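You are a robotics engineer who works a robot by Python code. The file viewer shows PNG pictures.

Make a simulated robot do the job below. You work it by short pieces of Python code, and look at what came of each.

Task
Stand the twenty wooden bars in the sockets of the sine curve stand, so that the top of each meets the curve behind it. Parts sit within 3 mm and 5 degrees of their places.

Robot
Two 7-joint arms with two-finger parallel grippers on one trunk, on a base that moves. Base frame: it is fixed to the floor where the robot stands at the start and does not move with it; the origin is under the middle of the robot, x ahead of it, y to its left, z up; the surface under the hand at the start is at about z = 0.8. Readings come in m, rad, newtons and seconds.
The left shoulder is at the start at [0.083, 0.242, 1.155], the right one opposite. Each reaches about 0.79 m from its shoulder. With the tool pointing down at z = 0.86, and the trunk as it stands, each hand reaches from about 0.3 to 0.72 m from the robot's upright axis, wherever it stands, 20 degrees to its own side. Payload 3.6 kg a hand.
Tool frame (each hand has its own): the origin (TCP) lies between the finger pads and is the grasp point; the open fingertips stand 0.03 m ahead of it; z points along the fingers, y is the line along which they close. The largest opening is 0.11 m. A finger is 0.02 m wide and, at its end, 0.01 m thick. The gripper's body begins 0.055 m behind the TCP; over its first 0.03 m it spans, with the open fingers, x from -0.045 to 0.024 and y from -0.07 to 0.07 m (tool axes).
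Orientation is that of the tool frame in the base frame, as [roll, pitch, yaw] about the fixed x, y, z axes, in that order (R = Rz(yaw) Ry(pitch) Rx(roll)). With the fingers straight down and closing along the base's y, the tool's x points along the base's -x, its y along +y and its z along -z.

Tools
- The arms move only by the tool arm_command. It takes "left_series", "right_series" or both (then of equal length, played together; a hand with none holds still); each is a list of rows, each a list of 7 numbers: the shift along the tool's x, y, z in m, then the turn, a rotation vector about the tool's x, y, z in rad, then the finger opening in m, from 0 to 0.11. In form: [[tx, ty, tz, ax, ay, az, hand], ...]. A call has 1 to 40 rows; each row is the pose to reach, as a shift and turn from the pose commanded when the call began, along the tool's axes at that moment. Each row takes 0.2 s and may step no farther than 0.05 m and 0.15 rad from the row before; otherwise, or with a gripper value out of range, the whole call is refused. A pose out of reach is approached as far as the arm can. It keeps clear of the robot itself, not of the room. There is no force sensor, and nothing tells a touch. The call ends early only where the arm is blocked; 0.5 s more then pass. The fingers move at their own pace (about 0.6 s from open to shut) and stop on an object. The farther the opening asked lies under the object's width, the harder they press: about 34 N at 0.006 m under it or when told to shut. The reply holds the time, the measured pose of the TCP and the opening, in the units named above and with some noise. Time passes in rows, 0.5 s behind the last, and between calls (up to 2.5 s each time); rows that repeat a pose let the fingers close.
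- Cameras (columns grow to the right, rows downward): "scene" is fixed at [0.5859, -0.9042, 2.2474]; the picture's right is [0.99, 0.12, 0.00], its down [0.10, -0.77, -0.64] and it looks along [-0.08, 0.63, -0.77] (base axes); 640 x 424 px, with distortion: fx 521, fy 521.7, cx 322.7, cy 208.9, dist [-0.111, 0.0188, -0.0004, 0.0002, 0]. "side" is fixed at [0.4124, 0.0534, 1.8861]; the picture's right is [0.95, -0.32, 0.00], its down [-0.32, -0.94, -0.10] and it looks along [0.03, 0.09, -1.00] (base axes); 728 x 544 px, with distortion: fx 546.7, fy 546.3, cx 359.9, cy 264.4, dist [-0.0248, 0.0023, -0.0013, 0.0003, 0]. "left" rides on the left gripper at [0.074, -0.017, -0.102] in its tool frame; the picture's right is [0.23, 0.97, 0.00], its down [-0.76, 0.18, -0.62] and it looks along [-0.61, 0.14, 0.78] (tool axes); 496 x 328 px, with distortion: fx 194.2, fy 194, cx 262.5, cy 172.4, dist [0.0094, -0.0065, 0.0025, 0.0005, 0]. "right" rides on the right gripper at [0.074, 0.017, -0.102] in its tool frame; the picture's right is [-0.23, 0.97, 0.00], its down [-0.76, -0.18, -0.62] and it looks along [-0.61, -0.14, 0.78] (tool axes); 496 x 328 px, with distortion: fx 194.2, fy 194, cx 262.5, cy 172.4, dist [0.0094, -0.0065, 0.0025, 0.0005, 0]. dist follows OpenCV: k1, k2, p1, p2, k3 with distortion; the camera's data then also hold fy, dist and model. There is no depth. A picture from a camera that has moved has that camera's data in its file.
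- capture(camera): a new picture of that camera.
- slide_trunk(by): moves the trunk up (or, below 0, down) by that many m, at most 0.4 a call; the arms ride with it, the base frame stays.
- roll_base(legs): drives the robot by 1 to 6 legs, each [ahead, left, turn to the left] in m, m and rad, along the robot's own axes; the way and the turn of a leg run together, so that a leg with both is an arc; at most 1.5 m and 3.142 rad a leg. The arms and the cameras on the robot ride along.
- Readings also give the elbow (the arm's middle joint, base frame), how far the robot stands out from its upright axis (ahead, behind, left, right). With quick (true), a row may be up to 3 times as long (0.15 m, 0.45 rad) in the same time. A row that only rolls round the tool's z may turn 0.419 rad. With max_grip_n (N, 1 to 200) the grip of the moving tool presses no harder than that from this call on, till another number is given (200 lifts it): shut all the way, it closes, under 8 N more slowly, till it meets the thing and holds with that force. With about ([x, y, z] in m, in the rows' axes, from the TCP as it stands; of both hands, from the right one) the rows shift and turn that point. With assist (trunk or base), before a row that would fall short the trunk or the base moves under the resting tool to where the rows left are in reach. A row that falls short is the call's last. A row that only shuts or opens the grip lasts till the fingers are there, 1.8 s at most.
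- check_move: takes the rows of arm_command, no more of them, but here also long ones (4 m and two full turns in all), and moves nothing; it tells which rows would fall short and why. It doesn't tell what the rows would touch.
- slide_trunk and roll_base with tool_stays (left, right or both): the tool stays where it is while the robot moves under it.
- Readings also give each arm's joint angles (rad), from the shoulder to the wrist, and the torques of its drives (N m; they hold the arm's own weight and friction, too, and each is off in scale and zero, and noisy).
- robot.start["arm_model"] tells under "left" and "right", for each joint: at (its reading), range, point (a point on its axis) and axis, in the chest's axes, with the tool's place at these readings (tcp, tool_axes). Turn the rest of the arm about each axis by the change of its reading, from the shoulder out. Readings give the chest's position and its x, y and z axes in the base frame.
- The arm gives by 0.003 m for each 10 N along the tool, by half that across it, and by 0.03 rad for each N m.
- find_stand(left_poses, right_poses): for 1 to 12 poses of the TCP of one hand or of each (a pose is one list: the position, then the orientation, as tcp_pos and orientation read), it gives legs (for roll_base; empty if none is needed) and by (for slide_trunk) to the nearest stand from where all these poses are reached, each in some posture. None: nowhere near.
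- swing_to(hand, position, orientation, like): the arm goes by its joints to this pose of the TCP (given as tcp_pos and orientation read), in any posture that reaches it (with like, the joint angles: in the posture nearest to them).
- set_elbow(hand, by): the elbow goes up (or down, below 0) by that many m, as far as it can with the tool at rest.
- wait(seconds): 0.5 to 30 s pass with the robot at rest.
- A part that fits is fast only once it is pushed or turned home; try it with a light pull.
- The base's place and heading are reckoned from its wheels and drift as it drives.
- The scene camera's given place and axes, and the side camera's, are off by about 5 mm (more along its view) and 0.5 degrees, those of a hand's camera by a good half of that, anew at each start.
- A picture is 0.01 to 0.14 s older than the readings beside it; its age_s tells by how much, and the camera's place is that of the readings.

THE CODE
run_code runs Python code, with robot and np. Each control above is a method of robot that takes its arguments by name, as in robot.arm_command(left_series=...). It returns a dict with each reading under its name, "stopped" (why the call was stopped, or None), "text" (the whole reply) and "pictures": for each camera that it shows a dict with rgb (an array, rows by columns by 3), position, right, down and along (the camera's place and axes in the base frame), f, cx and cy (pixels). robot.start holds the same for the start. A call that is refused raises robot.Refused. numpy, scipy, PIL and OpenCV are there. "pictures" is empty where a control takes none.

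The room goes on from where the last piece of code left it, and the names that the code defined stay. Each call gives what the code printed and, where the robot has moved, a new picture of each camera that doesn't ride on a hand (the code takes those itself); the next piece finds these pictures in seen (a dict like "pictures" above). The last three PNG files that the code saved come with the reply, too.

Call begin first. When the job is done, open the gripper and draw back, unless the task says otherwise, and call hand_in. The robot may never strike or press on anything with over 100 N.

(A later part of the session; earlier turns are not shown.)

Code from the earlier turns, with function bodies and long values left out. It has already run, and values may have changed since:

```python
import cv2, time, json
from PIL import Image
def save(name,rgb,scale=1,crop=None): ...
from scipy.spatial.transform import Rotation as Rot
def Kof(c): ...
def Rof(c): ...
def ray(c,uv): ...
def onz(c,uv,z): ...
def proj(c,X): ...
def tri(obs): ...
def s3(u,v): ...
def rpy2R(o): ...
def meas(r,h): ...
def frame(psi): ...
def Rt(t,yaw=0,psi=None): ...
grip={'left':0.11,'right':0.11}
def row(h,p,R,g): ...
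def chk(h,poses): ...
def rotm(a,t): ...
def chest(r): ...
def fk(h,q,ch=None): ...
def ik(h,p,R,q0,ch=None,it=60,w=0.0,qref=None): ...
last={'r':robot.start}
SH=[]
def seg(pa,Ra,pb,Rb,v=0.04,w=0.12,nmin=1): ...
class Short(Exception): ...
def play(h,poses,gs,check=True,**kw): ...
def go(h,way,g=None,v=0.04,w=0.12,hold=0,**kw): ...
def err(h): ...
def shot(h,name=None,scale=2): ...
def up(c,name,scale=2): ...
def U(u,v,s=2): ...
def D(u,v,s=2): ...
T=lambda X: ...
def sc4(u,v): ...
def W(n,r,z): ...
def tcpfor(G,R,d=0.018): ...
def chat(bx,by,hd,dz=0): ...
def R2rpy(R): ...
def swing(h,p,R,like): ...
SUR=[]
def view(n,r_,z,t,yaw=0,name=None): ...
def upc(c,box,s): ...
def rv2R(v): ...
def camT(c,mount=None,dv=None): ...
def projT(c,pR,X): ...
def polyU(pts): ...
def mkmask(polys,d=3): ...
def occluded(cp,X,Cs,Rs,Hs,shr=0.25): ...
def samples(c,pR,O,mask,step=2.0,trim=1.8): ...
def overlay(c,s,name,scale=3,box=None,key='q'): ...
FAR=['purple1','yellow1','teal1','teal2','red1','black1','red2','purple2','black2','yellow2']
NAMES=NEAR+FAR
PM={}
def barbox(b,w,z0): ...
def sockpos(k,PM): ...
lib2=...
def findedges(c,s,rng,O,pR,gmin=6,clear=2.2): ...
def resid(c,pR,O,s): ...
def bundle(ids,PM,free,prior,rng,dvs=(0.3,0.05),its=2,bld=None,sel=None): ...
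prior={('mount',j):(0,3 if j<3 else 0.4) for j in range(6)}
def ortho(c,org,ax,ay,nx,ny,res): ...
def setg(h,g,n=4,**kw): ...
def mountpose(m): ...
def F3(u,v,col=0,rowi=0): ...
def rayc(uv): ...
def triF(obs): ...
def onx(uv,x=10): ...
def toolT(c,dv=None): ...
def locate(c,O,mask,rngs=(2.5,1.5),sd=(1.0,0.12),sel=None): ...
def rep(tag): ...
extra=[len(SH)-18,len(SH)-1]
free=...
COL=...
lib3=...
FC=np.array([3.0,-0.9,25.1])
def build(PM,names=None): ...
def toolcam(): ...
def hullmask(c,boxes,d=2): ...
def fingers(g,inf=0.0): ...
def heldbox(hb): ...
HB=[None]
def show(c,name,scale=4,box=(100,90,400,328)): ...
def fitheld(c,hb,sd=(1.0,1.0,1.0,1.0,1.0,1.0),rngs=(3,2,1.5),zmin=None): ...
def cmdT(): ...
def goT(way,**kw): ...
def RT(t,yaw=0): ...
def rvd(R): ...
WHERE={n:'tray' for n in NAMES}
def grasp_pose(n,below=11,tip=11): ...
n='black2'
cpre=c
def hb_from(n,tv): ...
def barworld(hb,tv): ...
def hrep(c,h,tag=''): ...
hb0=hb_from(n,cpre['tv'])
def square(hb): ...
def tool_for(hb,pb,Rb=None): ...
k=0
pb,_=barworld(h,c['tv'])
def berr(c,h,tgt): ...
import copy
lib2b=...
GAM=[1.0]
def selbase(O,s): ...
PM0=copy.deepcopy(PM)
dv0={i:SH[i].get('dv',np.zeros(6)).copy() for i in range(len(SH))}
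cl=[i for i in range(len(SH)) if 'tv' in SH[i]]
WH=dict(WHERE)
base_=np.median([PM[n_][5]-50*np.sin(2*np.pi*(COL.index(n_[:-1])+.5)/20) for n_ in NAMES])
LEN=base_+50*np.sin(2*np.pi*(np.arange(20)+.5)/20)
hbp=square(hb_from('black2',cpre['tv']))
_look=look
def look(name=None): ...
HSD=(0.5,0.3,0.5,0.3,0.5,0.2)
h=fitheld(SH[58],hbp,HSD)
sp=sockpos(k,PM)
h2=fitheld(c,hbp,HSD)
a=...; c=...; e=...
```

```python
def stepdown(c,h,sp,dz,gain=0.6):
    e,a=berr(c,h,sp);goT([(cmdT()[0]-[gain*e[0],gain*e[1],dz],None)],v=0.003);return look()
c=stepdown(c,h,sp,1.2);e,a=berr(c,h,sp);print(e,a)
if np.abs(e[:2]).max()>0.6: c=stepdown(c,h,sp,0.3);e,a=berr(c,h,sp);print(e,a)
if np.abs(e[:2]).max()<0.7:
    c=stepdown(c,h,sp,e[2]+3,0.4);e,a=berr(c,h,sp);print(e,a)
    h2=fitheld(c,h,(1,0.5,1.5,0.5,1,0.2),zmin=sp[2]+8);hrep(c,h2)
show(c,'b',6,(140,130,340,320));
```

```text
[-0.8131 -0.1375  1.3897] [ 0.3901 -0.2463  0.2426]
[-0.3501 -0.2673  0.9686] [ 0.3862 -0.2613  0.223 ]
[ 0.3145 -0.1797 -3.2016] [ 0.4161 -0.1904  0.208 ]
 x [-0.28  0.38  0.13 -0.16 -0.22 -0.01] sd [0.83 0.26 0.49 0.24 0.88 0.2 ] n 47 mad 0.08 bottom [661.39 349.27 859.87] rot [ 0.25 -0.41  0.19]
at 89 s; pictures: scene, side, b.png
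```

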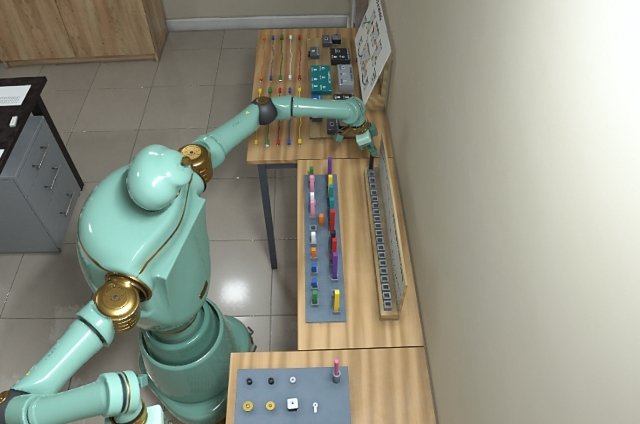

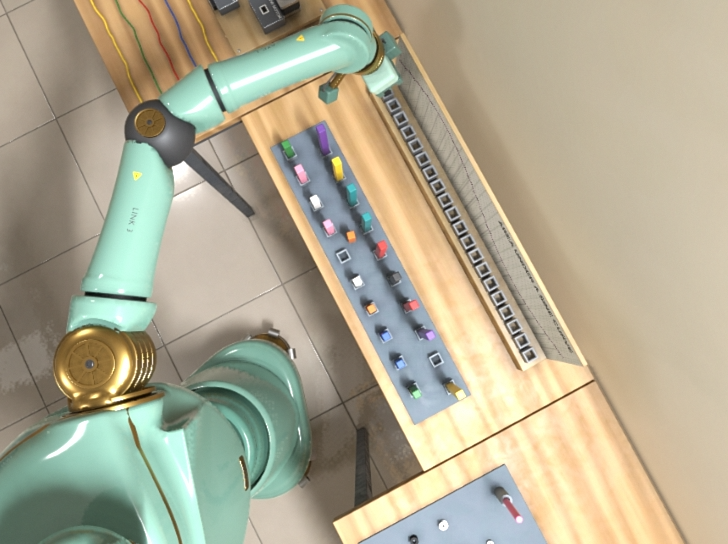

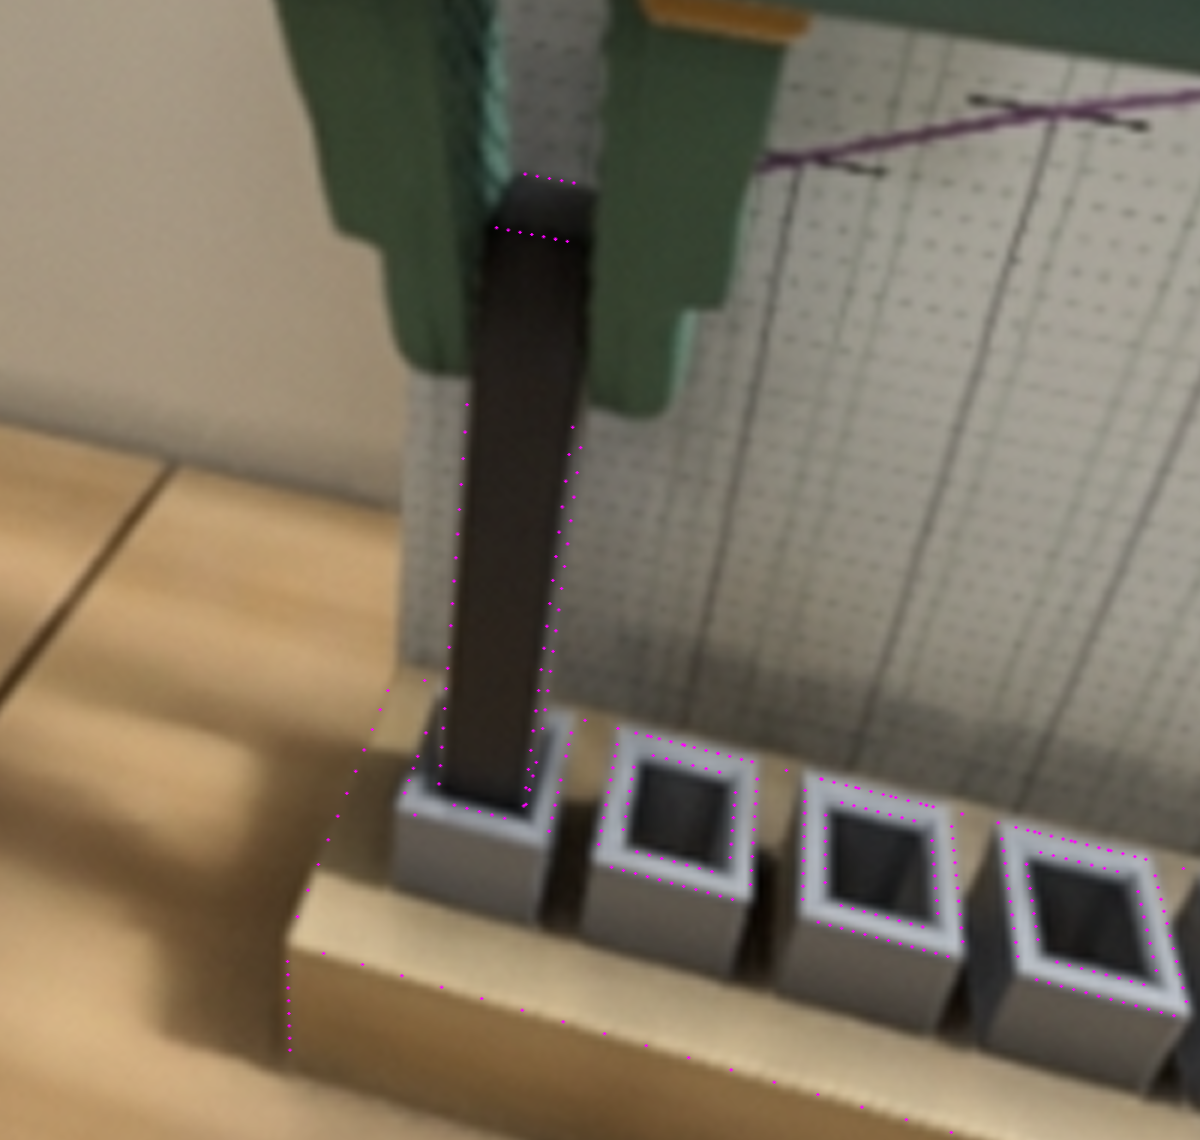

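```python
DEP=PM['stand'][3]-PM['stand'][7];print(DEP)
for tgt in(-11,-18,-DEP+0.5):
    e,a=berr(c,h,sp);c=stepdown(c,h,sp,e[2]-tgt,0.4);e,a=berr(c,h,sp)
    h2=fitheld(c,h,(1,0.5,1.5,0.5,1,0.2),zmin=sp[2]+8);print(e.round(2),c['hx'].round(2))
r=setg('left',0.019,n=3);print(r['left_gripper_width'])
HB[0]=None;WHERE[n]=k;pb,Rb=barworld(h,c['tv']);PM[n][:5]=[pb[0],pb[1],0,0,0]
goT([(cmdT()[0]+[0,0,40],None)],v=0.012)
def fitbar(cs,n,sd=(1,1,2,1.5,1.5,2.5)):
    fr=[(n,j) for j in range(6)];keep=PM[n].copy();pr={(n,j):(keep[j],sd[j]) for j in range(6)}
    for rg in(3,2,1.5): SS,s_=bundle([c['id'] for c in cs],PM,fr,pr,rg,its=2,dvs=(1.0,0.07),sel=selbase)
    out=PM[n].copy();PM[n][5]=keep[5];return out,np.array([s_[f] for f in fr])
_b=bundle
def bundle(*a,**k_):
    import io,contextlib
    with contextlib.redirect_stdout(io.StringIO()): return _b(*a,**k_)
c1=look('a')
goT([(cmdT()[0]+[-40,-70,10],None)]);c2=look('b')
o,s_=fitbar([c1,c2],n);print(o-[sp[0],sp[1],0,0,0,LEN[k]],s_)
```

```text
22.87952956973595
[ -0.03  -0.28 -11.05] [-0.23  0.37 -0.01 -0.11 -0.26 -0.01]
[ -0.97  -0.63 -18.42] [-0.17  0.38 -0.04 -0.08 -0.27 -0.01]
[ -0.27  -0.45 -21.36] [-0.24  0.31  0.04 -0.09 -0.14 -0.01]
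0.0191
[-0.1837 -0.0298  0.1058 -0.3253  0.7439  1.0713] [0.7998 0.495  1.3104 0.3525 0.6453 0.7275]
at 95 s; pictures: scene, side, a.png, b.png
```

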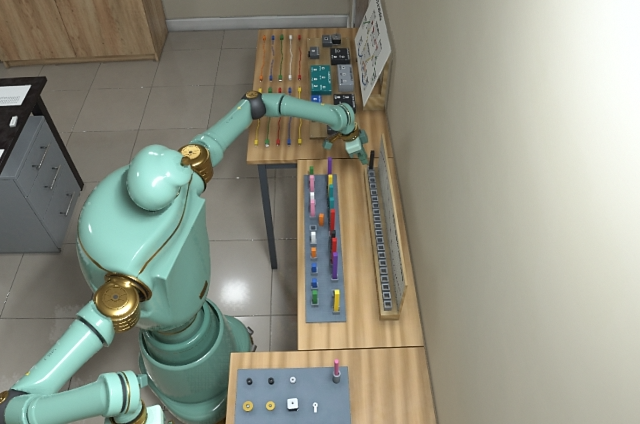

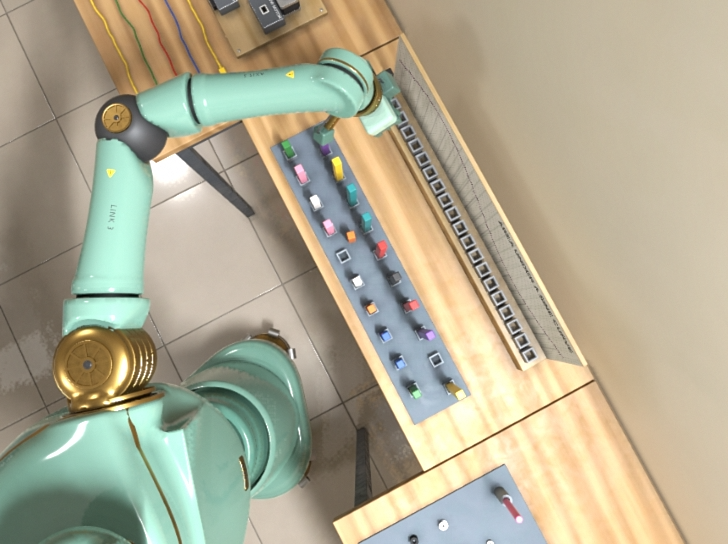

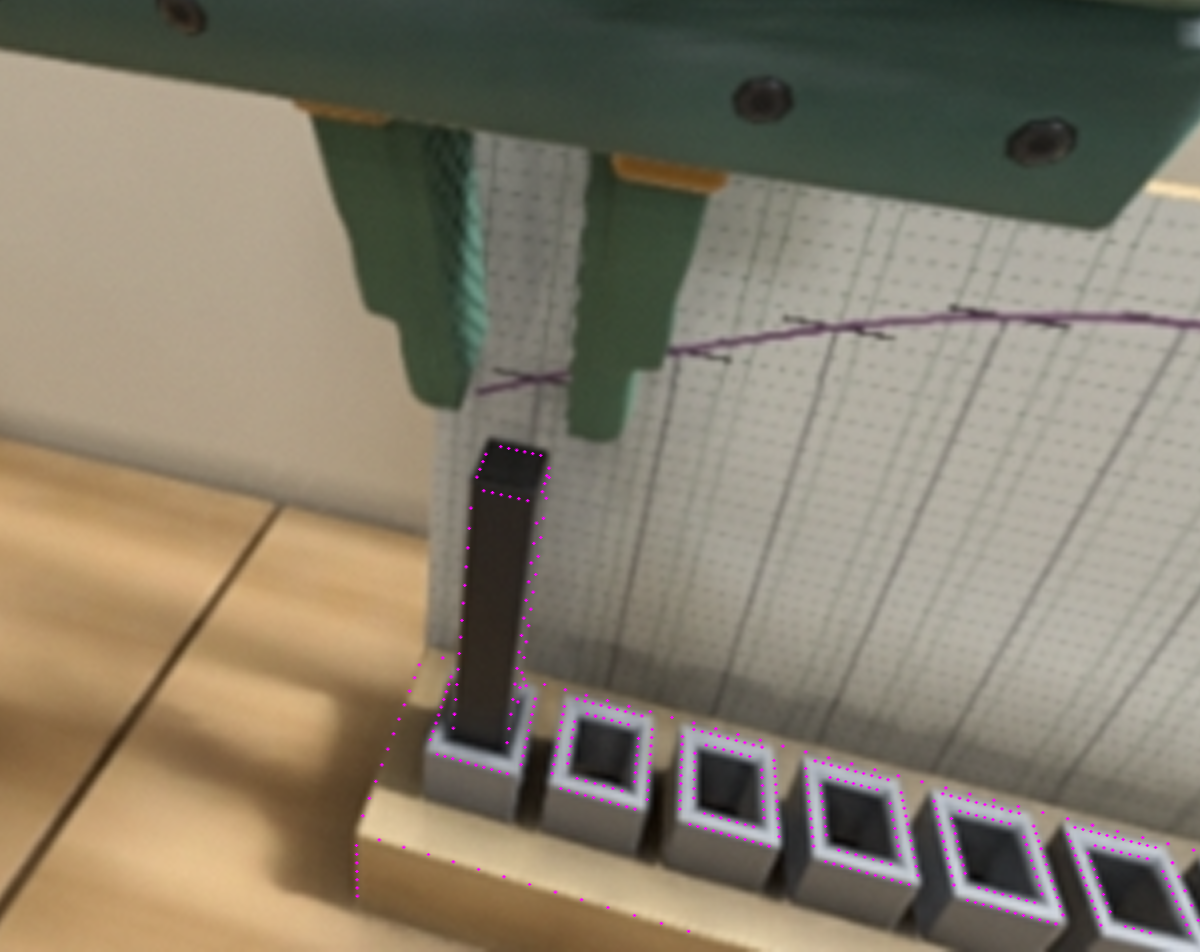

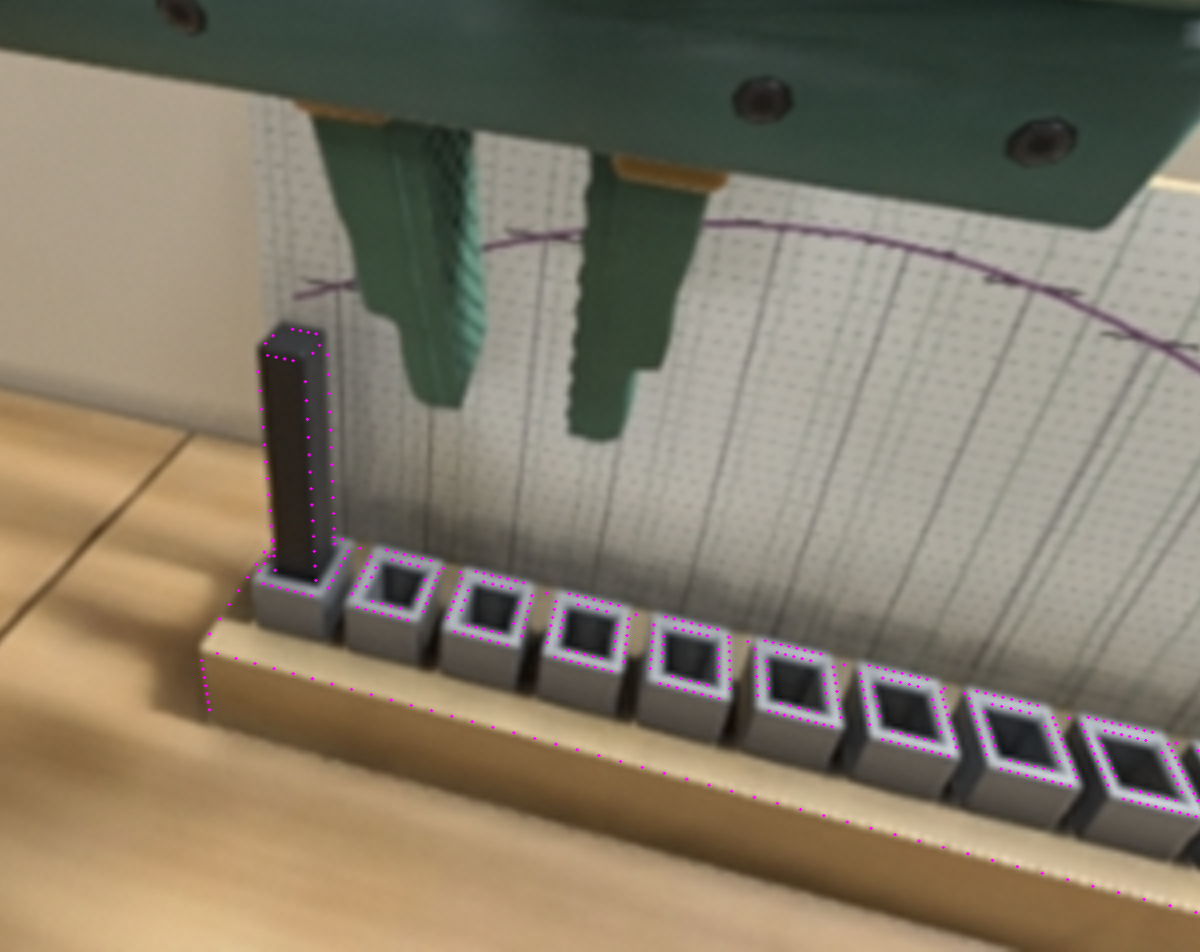

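```python
FLOOR=841.5
exec(lib3[lib3.index('def build'):lib3.index('def toolcam')].replace("else s[7]);add(n","else FLOOR);add(n"))
PM['black2'][3:5]=0
lib4=r'''
def boxpts(C_,R_,H_,st=6):
    ax=[np.linspace(-h,h,max(2,int(np.ceil(2*h/st))+1)) for h in H_];g=np.stack(np.meshgrid(*ax,indexing='ij'),-1).reshape(-1,3)
    g=g[(np.abs(np.abs(g)-H_)<1e-6).any(1)];return C_+g@R_.T
I3=np.eye(3)
PBODY=np.r_[boxpts(np.array([-7.5,0,-95.]),I3,np.array([35.5,70,37.])),boxpts(np.array([3,0,-190.]),I3,np.array([55,55,55.]),10)]
_pc,_Rc=toolcam();PCAM=boxpts(_pc-_Rc[2]*16,_Rc.T,np.array([22,22,22.]))
def clearance(way,g,skip=()):
    O=build(PM);ix=[i for i,nm in enumerate(O['name']) if O['kind'][i]!=1 and nm not in skip]
    Bx=[(O['name'][i],O['C'][i],O['R'][i],O['H'][i]) for i in ix]+[('board',np.array([PM['stand'][0]+31.,64,925]),I3,np.array([5,310,90.])),('table',np.array([560,50,780.]),I3,np.array([180,900,28.]))]
    parts=dict(body=PBODY,cam=PCAM,fing=np.concatenate([boxpts(*b,4) for b in fingers(g)]))
    if HB[0]: parts['bar']=boxpts(*heldbox(HB[0]),4)
    best={k:(999,'') for k in parts};p,R=cmdT()
    for pb,Rb in way:
        Rb=R if Rb is None else Rb
        for pp,RR in seg(p,R,np.array(pb,float),Rb,10,0.05):
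            for k_,Q in parts.items():
                X=pp+Q@RR.T;lo,hi=X.min(0),X.max(0)
                for nm,C_,R_,H_ in Bx:
                    ext=np.abs(R_)@H_
                    if np.linalg.norm(np.maximum(np.maximum(lo-C_-ext,C_-ext-hi),0))>min(best[k_][0],40): continue
                    d=np.linalg.norm(np.maximum(np.abs((X-C_)@R_)-H_,0),axis=1).min()
                    if d<best[k_][0]: best[k_]=(round(float(d),1),nm)
        p,R=np.array(pb,float),Rb
    return best
def safe(way,g=None,mins=None,skip=(),**kw):
    m=dict(body=10,cam=10,fing=8,bar=8);m.update(mins or {})
    b=clearance(way,max(13.5,1000*(grip['left'] if g is None else g)),skip)
    if any(b[k_][0]<m[k_] for k_ in b): raise Short('clearance %s'%b)
    return goT(way,g=g,**kw)
def good(c):
    if c['nfit']<120 or c['mad']>0.45 or np.abs(c['dv'][:3]).max()>3.5: show(c,'bad');raise Short('poor view %s %s %s'%(c['nfit'],c['mad'],c['dv']))
    return c
def traytop(r0=-999,r1=999,rows=NAMES):
    return max([PM['tray'][3]]+[PM['tray'][9]+PM[m][5] for m in rows if WHERE[m]=='tray' and r0<PM[m][1]<r1])
ST={}
def pick(n,below=11,tip=11,g=0.028):
    p,R=grasp_pose(n,below,tip);p0,_=cmdT()
    zt=max(traytop()+50,p[2]+45)
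    way=[]
    if p0[0]>600: way.append(([595,p0[1],max(p0[2],zt)],R))
    way+=[([p[0]+(30 if p[0]<470 else 0),p[1],zt],R),(p+[0,0,max(40,min(70,zt-p[2]))],R),(p+[0,0,36],R)]
    safe(way,g=g,hold=1)
    c=good(look());off=c['tv'][0]-cmdT()[0]
    safe([(p-off,R)],v=0.015,mins=dict(fing=2.5))
    for i in range(3):
        c=good(look());e=c['tv'][0]-p
        if abs(e[1])<0.6 and np.abs(e).max()<1.5: break
        goT([(cmdT()[0]-0.8*e,R)])
    else: c=good(look());e=c['tv'][0]-p
    if np.abs(e).max()>2: raise Short('grasp pose off %s'%e)
    hbp=square(hb_from(n,c['tv']));ST.update(n=n,hbp=hbp,cpre=c)
    r=setg('left',0.0,n=6,max_grip_n=15);w=r['left_gripper_width']*1000
    print(n,'grasp err',e.round(1),'width',w)
    if not 12<w<14.6: raise Short('width')
    WHERE[n]='hand';HB[0]=hbp
    goT([(cmdT()[0]+[0,0,24],None)],v=0.008)
    goT([(cmdT()[0]+[0,0,36],None)],v=0.02,hold=1)
    c=look();h=fitheld(c,hbp,HSD);ST['c1']=c;ST['h']=h;HB[0]=h
    print(' held',c['hx'].round(2),c['hn'],round(c['hmad'],2),'w',c['g'])
    if c['hmad']>0.35 or np.abs(c['hx']).max()>1.5 or c['hn']<20: show(c,'bad');raise Short('held fit')
def avg(h1,h2):
    return dict(h1,p=(h1['p']+h2['p'])/2,R=h1['R']@Rot.from_rotvec(Rot.from_matrix(h1['R'].T@h2['R']).as_rotvec()/2).as_matrix())
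def carry(k):
    n=ST['n'];h=ST['h'];assert COL[k]==n[:-1] and k not in WHERE.values();ST['k']=k
    sp=sockpos(k,PM);pb,Rb=barworld(h,cmdT())
    z=max(892,traytop(pb[1]-45,pb[1]+45,FAR)+18 if pb[0]<490 else 0)
    way=[(cmdT()[0]+[0,0,z-pb[2]],None),tool_for(h,(590,pb[1],z)),tool_for(h,(600,sp[1],max(895,z-30)))]
    safe(way,hold=1)
    c=look();h2=fitheld(c,ST['hbp'],HSD);ST['c2']=c
    d=h['R'].T@(h2['p']-h['p']);print(' held',c['hx'].round(2),c['hn'],round(c['hmad'],2),'diff',d.round(2))
    if np.abs(d).max()>1.5: show(c,'bad');raise Short('held bar moved')
    h=avg(h,h2);ST['h']=h;HB[0]=h
    safe([tool_for(h,(615,sp[1],892)),tool_for(h,sp+[0,0,26]),tool_for(h,sp+[0,0,14])],v=0.025,mins=dict(fing=4),hold=1)
def insert(bias=(0,0)):
    n=ST['n'];h=ST['h'];k=ST['k'];sp=sockpos(k,PM)+[bias[0],bias[1],0];log=[]
    c=good(look());e,a=berr(c,h,sp)
    if e[2]>7: c=good(stepdown(c,h,sp,e[2]-5,0.9))
    for i in range(10):
        e,a=berr(c,h,sp);log.append(e.round(1).tolist())
        if np.abs(e[:2]).max()<0.55 and e[2]<3.2: break
        c=good(stepdown(c,h,sp,np.clip((e[2]-1.5)*0.6,-1,2.2),0.6))
    else: raise Short('no alignment %s'%log)
    dep=PM['stand'][3]-FLOOR
    for tgt in(-3,-10,-17,-dep+0.3):
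        c=good(stepdown(c,h,sp,e[2]-tgt,0.4));e,a=berr(c,h,sp);log.append(e.round(1).tolist())
        h2=fitheld(c,h,(1,0.5,1.5,0.5,1,0.2),zmin=sp[2]+3);ST['c3']=c
        if e[2]-tgt>1.8 or abs(c['hx'][2])>1.3 or np.abs(e[:2]).max()>2:
            print(log,c['hx'].round(2));show(c,'bad');goT([(cmdT()[0]+[0,0,e[2]-tgt+1],None)]);raise Short('may be caught')
    print(' insert',log,'tilt',a.round(1),'slip',c['hx'].round(1))
    ST['c3']=c
def release(g=0.018):
    n=ST['n'];h=ST['h'];k=ST['k'];c=ST['c3'];sp=sockpos(k,PM)
    setg('left',g,n=3)
    pb,Rb=barworld(h,c['tv']);HB[0]=None;WHERE[n]=k;PM[n][:5]=[pb[0],pb[1],0,0,0]
    goT([(cmdT()[0]+[0,0,24],None)],v=0.008)
    goT([(cmdT()[0]+[0,0,20],None)],v=0.02)
    c1=look()
    safe([(cmdT()[0]+[-45,0,5],None)],mins=dict(fing=5));c2=look()
    o,s_=fitbar([c1,c2],n,sd=(0.8,0.8,2,1,1,2));d=o-[sp[0],sp[1],0,0,0,LEN[k]];print(' stands',n,k,d.round(1));PM[n][3:5]=0
    ST['c4']=c1;ST['c5']=c2
    if np.abs(d[[0,1,5]]).max()>2 or np.abs(d[3:5]).max()>2: show(c1,'bad');raise Short('placed bar off')
    return c2
def job(n,k,**kw):
    pick(n,**kw);carry(k);insert();return release()
'''
exec(lib4)
t0=time.time()
c=job('yellow2',1);print(time.time()-t0)
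Image.fromarray(np.hstack([show(ST[x],None,3,(130,110,350,328)) for x in('c1','c2','c3')])).save('a.png');show(c,'b',3,None);
```

```text
yellow2 grasp err [-0.3 -0.   0.2] width 13.799999999999999
 held [ 0.04  0.2   0.49 -0.03  0.15 -0.01] 75 0.09 w 0.0138
 held [-0.06  0.39  0.42  0.12  0.   -0.02] 76 0.14 diff [ 0.18  0.49 -0.07]
 insert [[0.5, 0.4, 4.0], [-0.4, -0.6, 2.7], [-0.9, 0.3, 1.9], [-0.6, 0.2, 2.3], [-0.1, 0.2, 1.9], [0.5, -0.1, -1.5], [0.1, -0.0, -11.9], [0.5, 0.0, -16.8], [0.1, 0.0, -20.9]] tilt [ 0.2 -0.2  0.2] slip [-0.2  0.   0.1  0.2 -0.6 -0. ]
 stands yellow2 1 [ 0.1 -0.  -0.6 -0.  -0.   0.1]
55.66889262199402
at 123 s; pictures: scene, side, a.png, b.png
```

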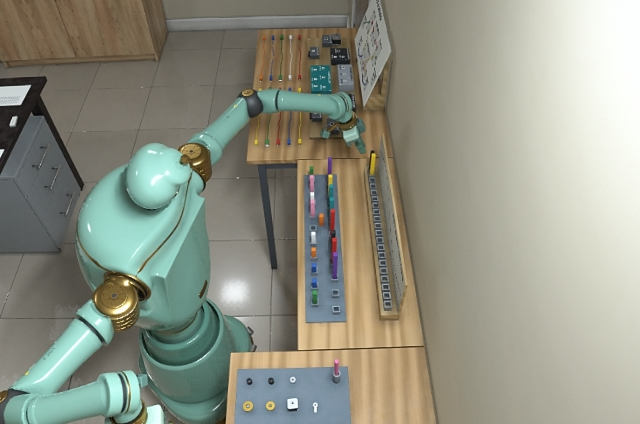

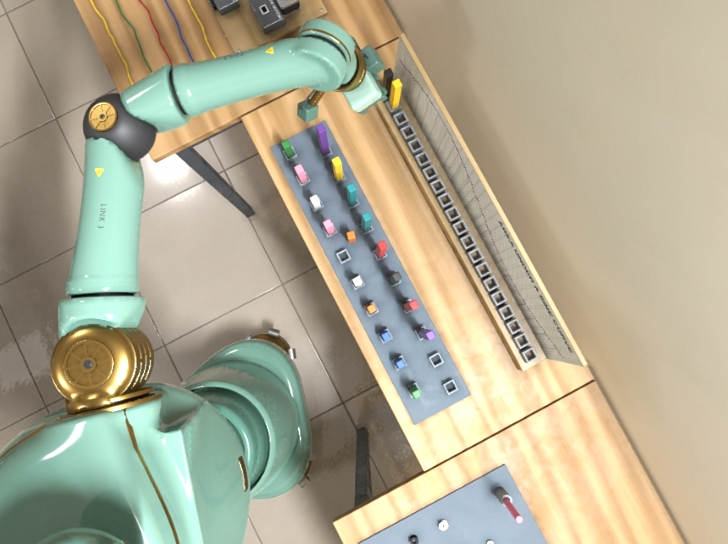

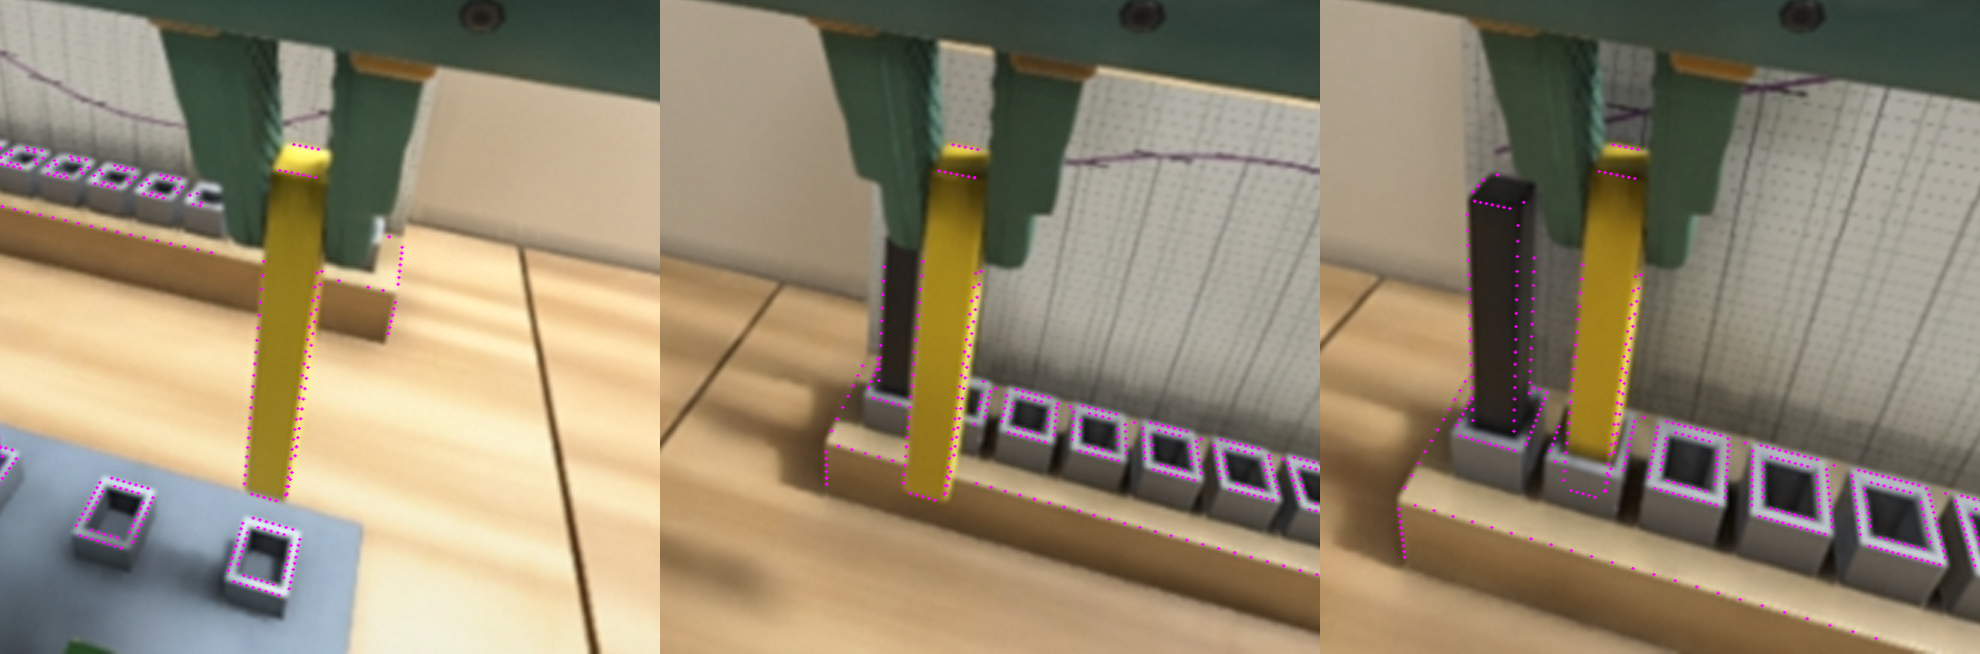

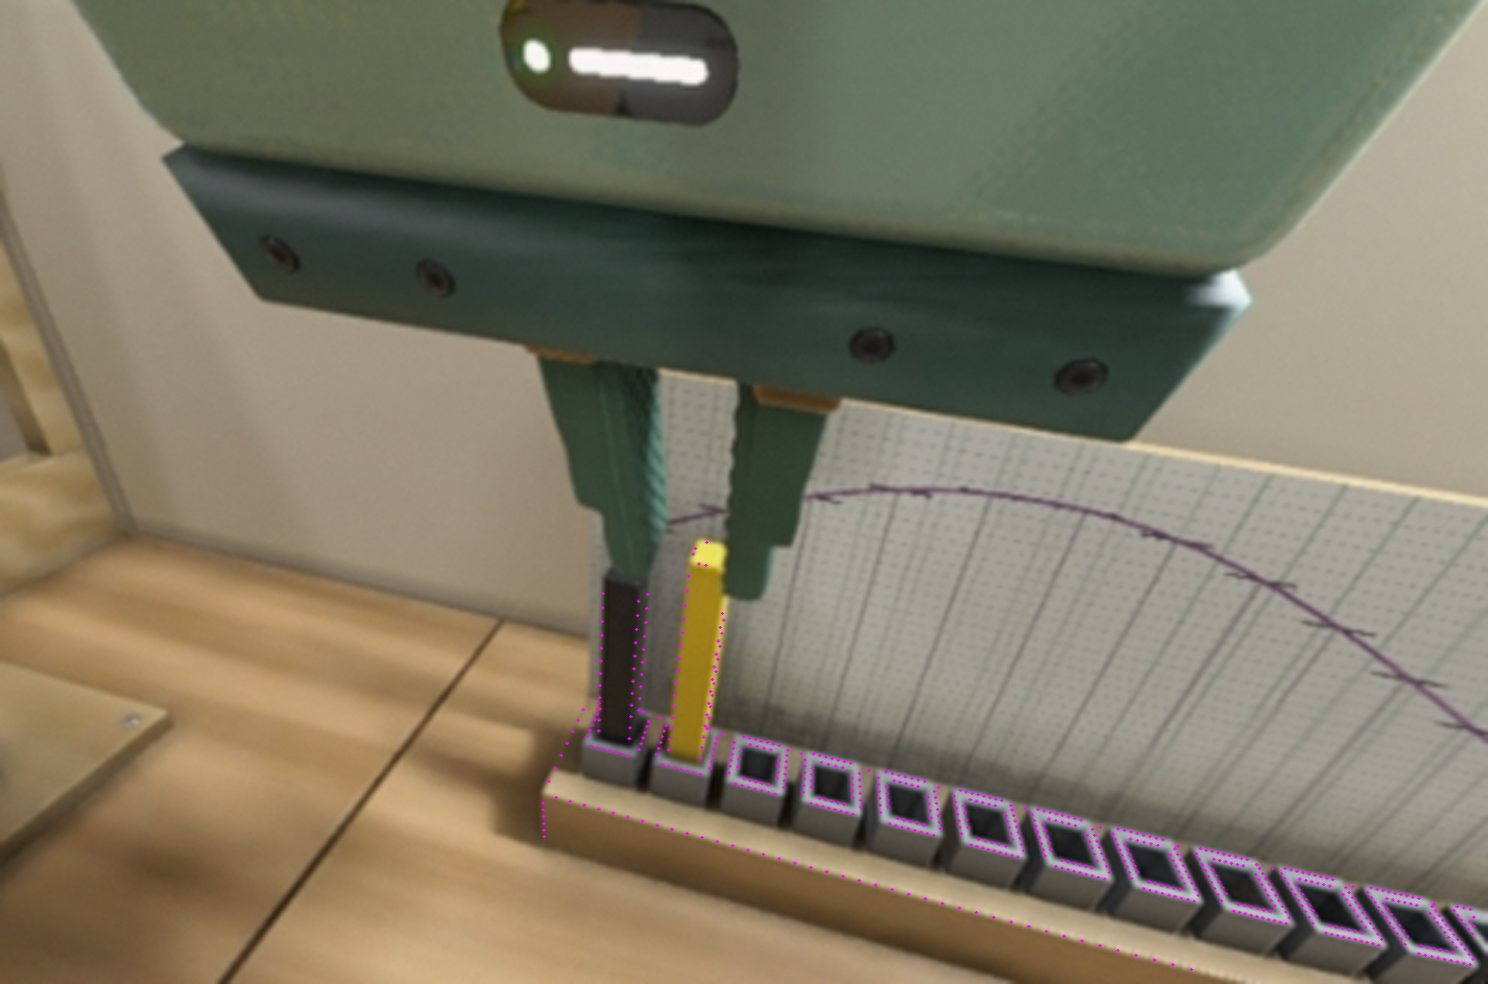

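```python
def pics(name): Image.fromarray(np.hstack([show(ST[x],None,2,(110,100,400,328)) for x in('c1','c3','c5')])).save(name+'.png')
job('teal2',2);pics('a')
job('red2',3);pics('b')
print(last['r']['left_joint angles'],last['r']['robot x, y, heading'])
```

```text
teal2 grasp err [-0.4 -0.1  0.1] width 13.299999999999999
 held [-0.3   0.24 -0.23  0.06 -0.01 -0.01] 80 0.11 w 0.0133
 held [-0.4   0.45 -0.11 -0.1  -0.04 -0.02] 78 0.14 diff [-0.02 -0.12  0.12]
 insert [[1.1, 0.5, 4.2], [0.7, 0.3, 2.3], [0.3, 0.2, 1.7], [0.9, 0.3, -2.0], [0.4, 0.2, -11.1], [-0.4, -0.0, -17.5], [0.1, -0.1, -20.0]] tilt [ 0.1 -0.2  0.2] slip [-0.   0.1 -0.   0.3 -0.2 -0. ]
 stands teal2 2 [ 0.1  0.2 -0.4  0.  -0.1  0.4]
red2 grasp err [ 0.2  0.1 -0.6] width 13.4
 held [-0.1   0.14  0.17  0.14 -0.03 -0.01] 79 0.12 w 0.0134
 held [-0.18  0.27  0.22 -0.09  0.23 -0.02] 82 0.12 diff [-0.68 -0.4   0.05]
 insert [[-0.6, -0.8, 4.7], [-0.2, -0.8, 3.0], [0.1, 0.2, 2.5], [0.4, -0.1, -1.8], [0.2, -0.1, -12.1], [0.2, -0.1, -15.7], [0.2, -0.2, -21.4]] tilt [-0.   0.1  0.3] slip [-0.2  0.3  0.4  0.2 -0.7 -0. ]
 stands red2 3 [ 0.2  0.2 -0.7 -0.1  0.3 -0.2]
[1.6, 1.367, -1.274, 1.55, 1.817, -1.588, 0.925] [-0.0296, -0.1245, -0.11]
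at 166 s; pictures: scene, side, a.png, b.png
```

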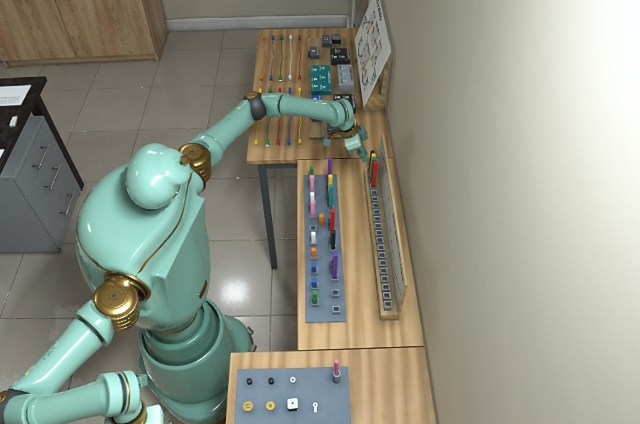

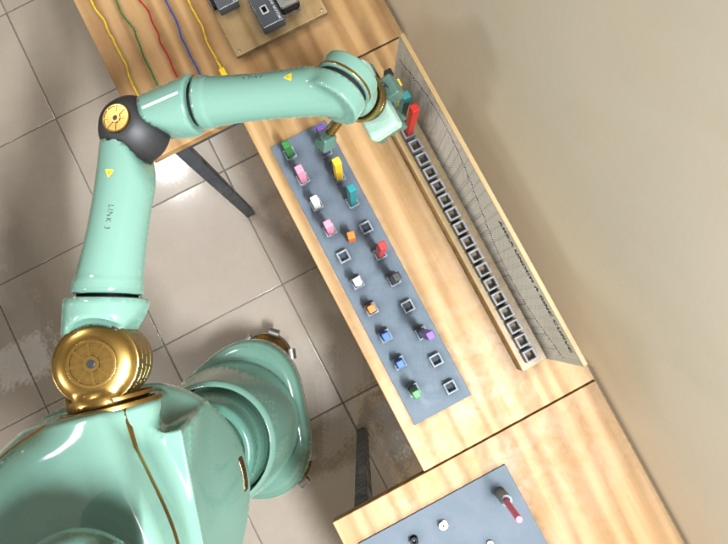

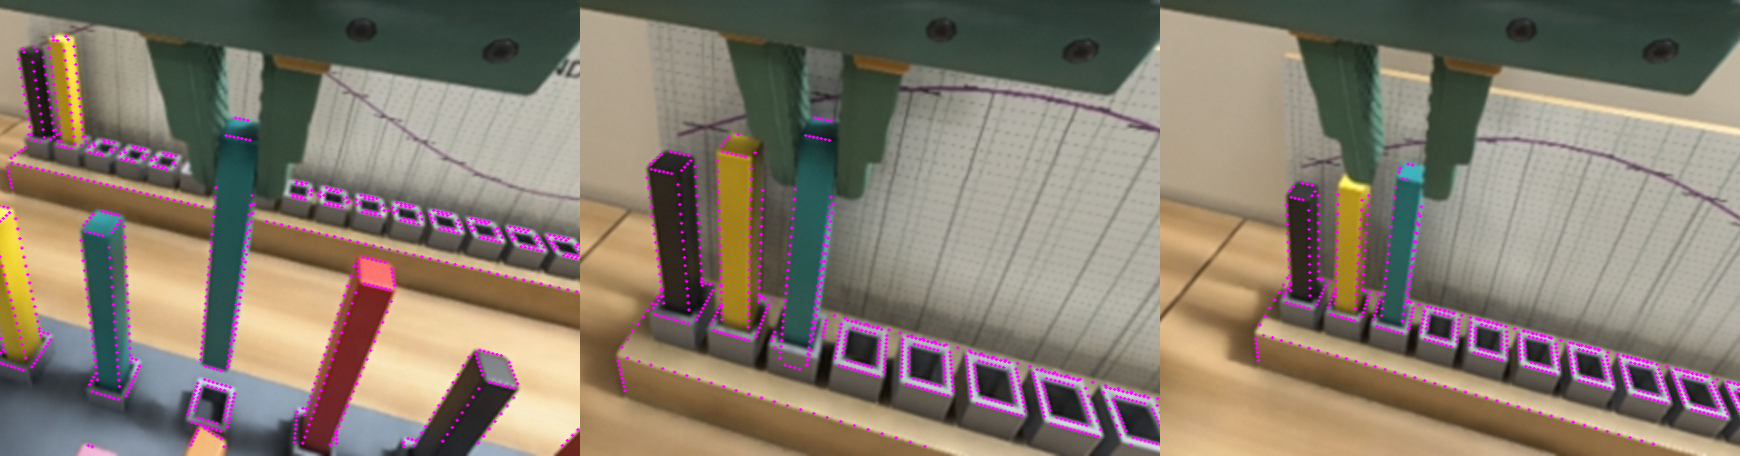

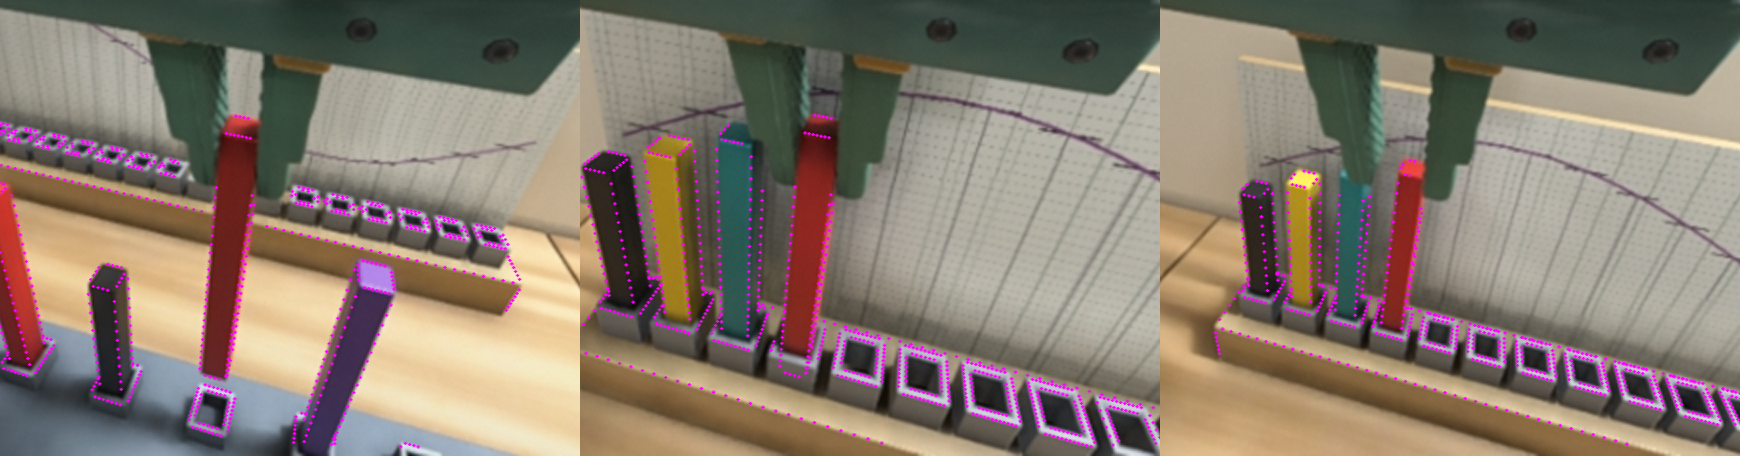

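```python
job('red1',6);pics('a');print(last['r']['left_elbow'])
job('purple2',4);pics('b');print(last['r']['left_elbow'])
job('purple1',5);pics('c')
print(last['r']['left_joint angles'],last['r']['left_elbow'])
```

```text
red1 grasp err [-0.2  0.1  0.6] width 13.2
 held [-0.16  0.09 -0.14 -0.08 -0.06 -0.  ] 82 0.1 w 0.0132
 held [-0.12  0.14 -0.25 -0.13 -0.21 -0.01] 83 0.14 diff [ 0.36 -0.06 -0.11]
 insert [[-0.1, 0.6, 5.0], [-0.1, 0.6, 2.5], [-0.6, 0.5, 1.9], [0.8, 0.2, 1.2], [0.2, 0.3, 1.6], [-0.2, 0.1, -3.4], [0.2, -0.0, -9.6], [-0.4, -0.2, -16.6], [-0.4, -0.3, -21.0]] tilt [ 0.  -0.2  0.3] slip [-0.3  0.2  0.3  0.1 -0.4 -0. ]
 stands red1 6 [-0.4 -0.  -0.3 -0.2  0.3 -0.2]
[0.2396, 0.3703, 1.1544]
purple2 grasp err [-0.1  0.1  0.3] width 13.5
 held [-0.16  0.12 -0.08  0.18 -0.24 -0.  ] 83 0.14 w 0.0135
 held [-0.54  0.55  0.24 -0.34  0.6  -0.03] 85 0.23 diff [-2.36 -0.79  0.35]
Traceback (most recent call last):
  File "code33", line 3, in <module>
    job('purple2',4);pics('b');print(last['r']['left_elbow'])
    ~~~^^^^^^^^^^^^^
Short: held bar moved
at 199 s; pictures: scene, side, a.png, bad.png
```

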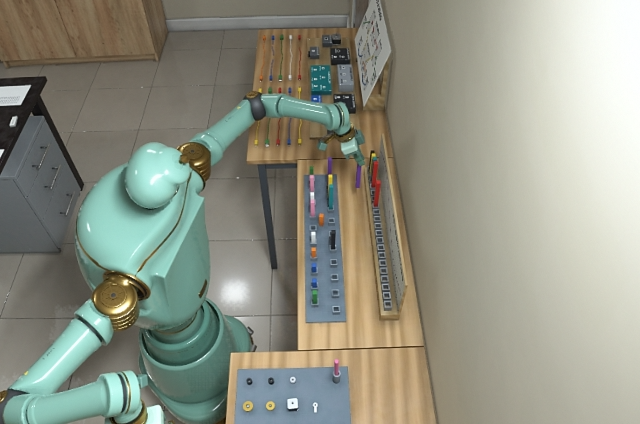

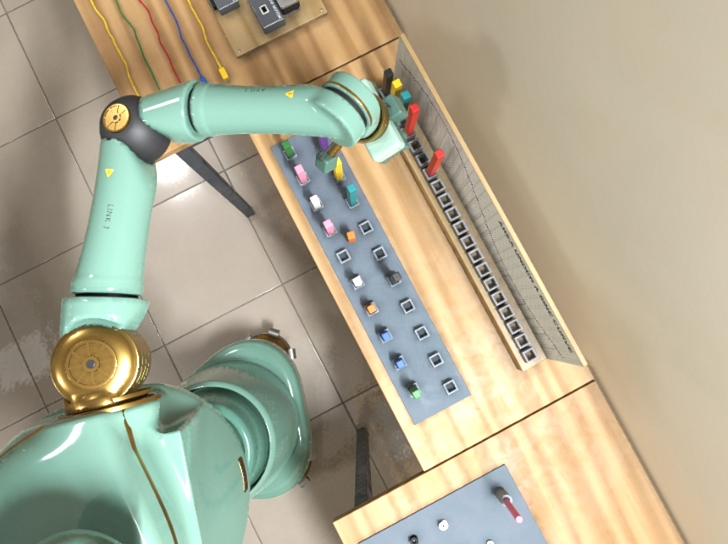

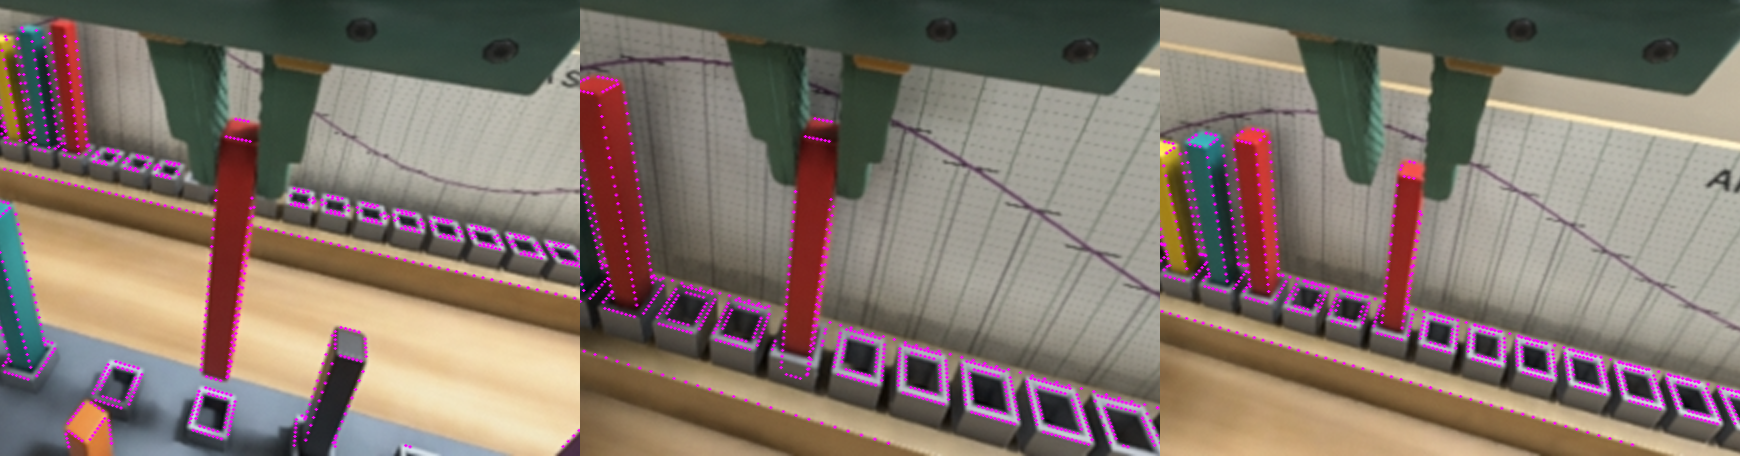

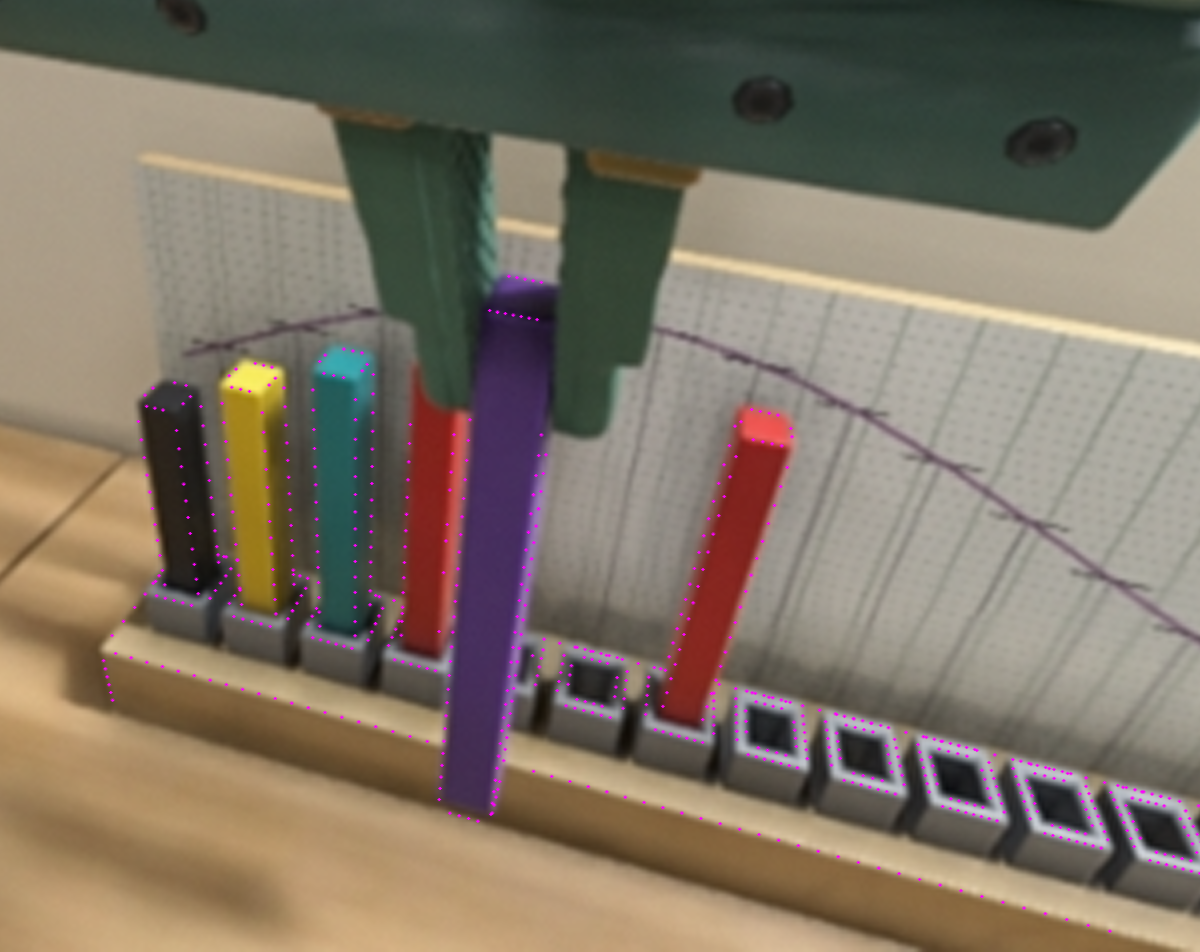

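```python
h=ST['h']
for d in([-15,0,0],[-15,0,0]):
    safe([(cmdT()[0]+d,None)],hold=1);c=look();h2=fitheld(c,ST['hbp'],HSD);print(c['hx'].round(2),round(c['hmad'],2),(h['R'].T@(h2['p']-h['p'])).round(2))
Image.fromarray(np.hstack([show(x,None,4,(170,150,300,328)) for x in(ST['c1'],c)])).save('a.png')
```

```text
[ 0.04  0.    0.01  0.12 -0.11  0.  ] 0.08 [-0.11 -0.26  0.1 ]
[ 0.05 -0.03  0.05  0.15 -0.08  0.  ] 0.12 [-0.17 -0.22  0.14]
at 200 s; pictures: scene, side, a.png
```

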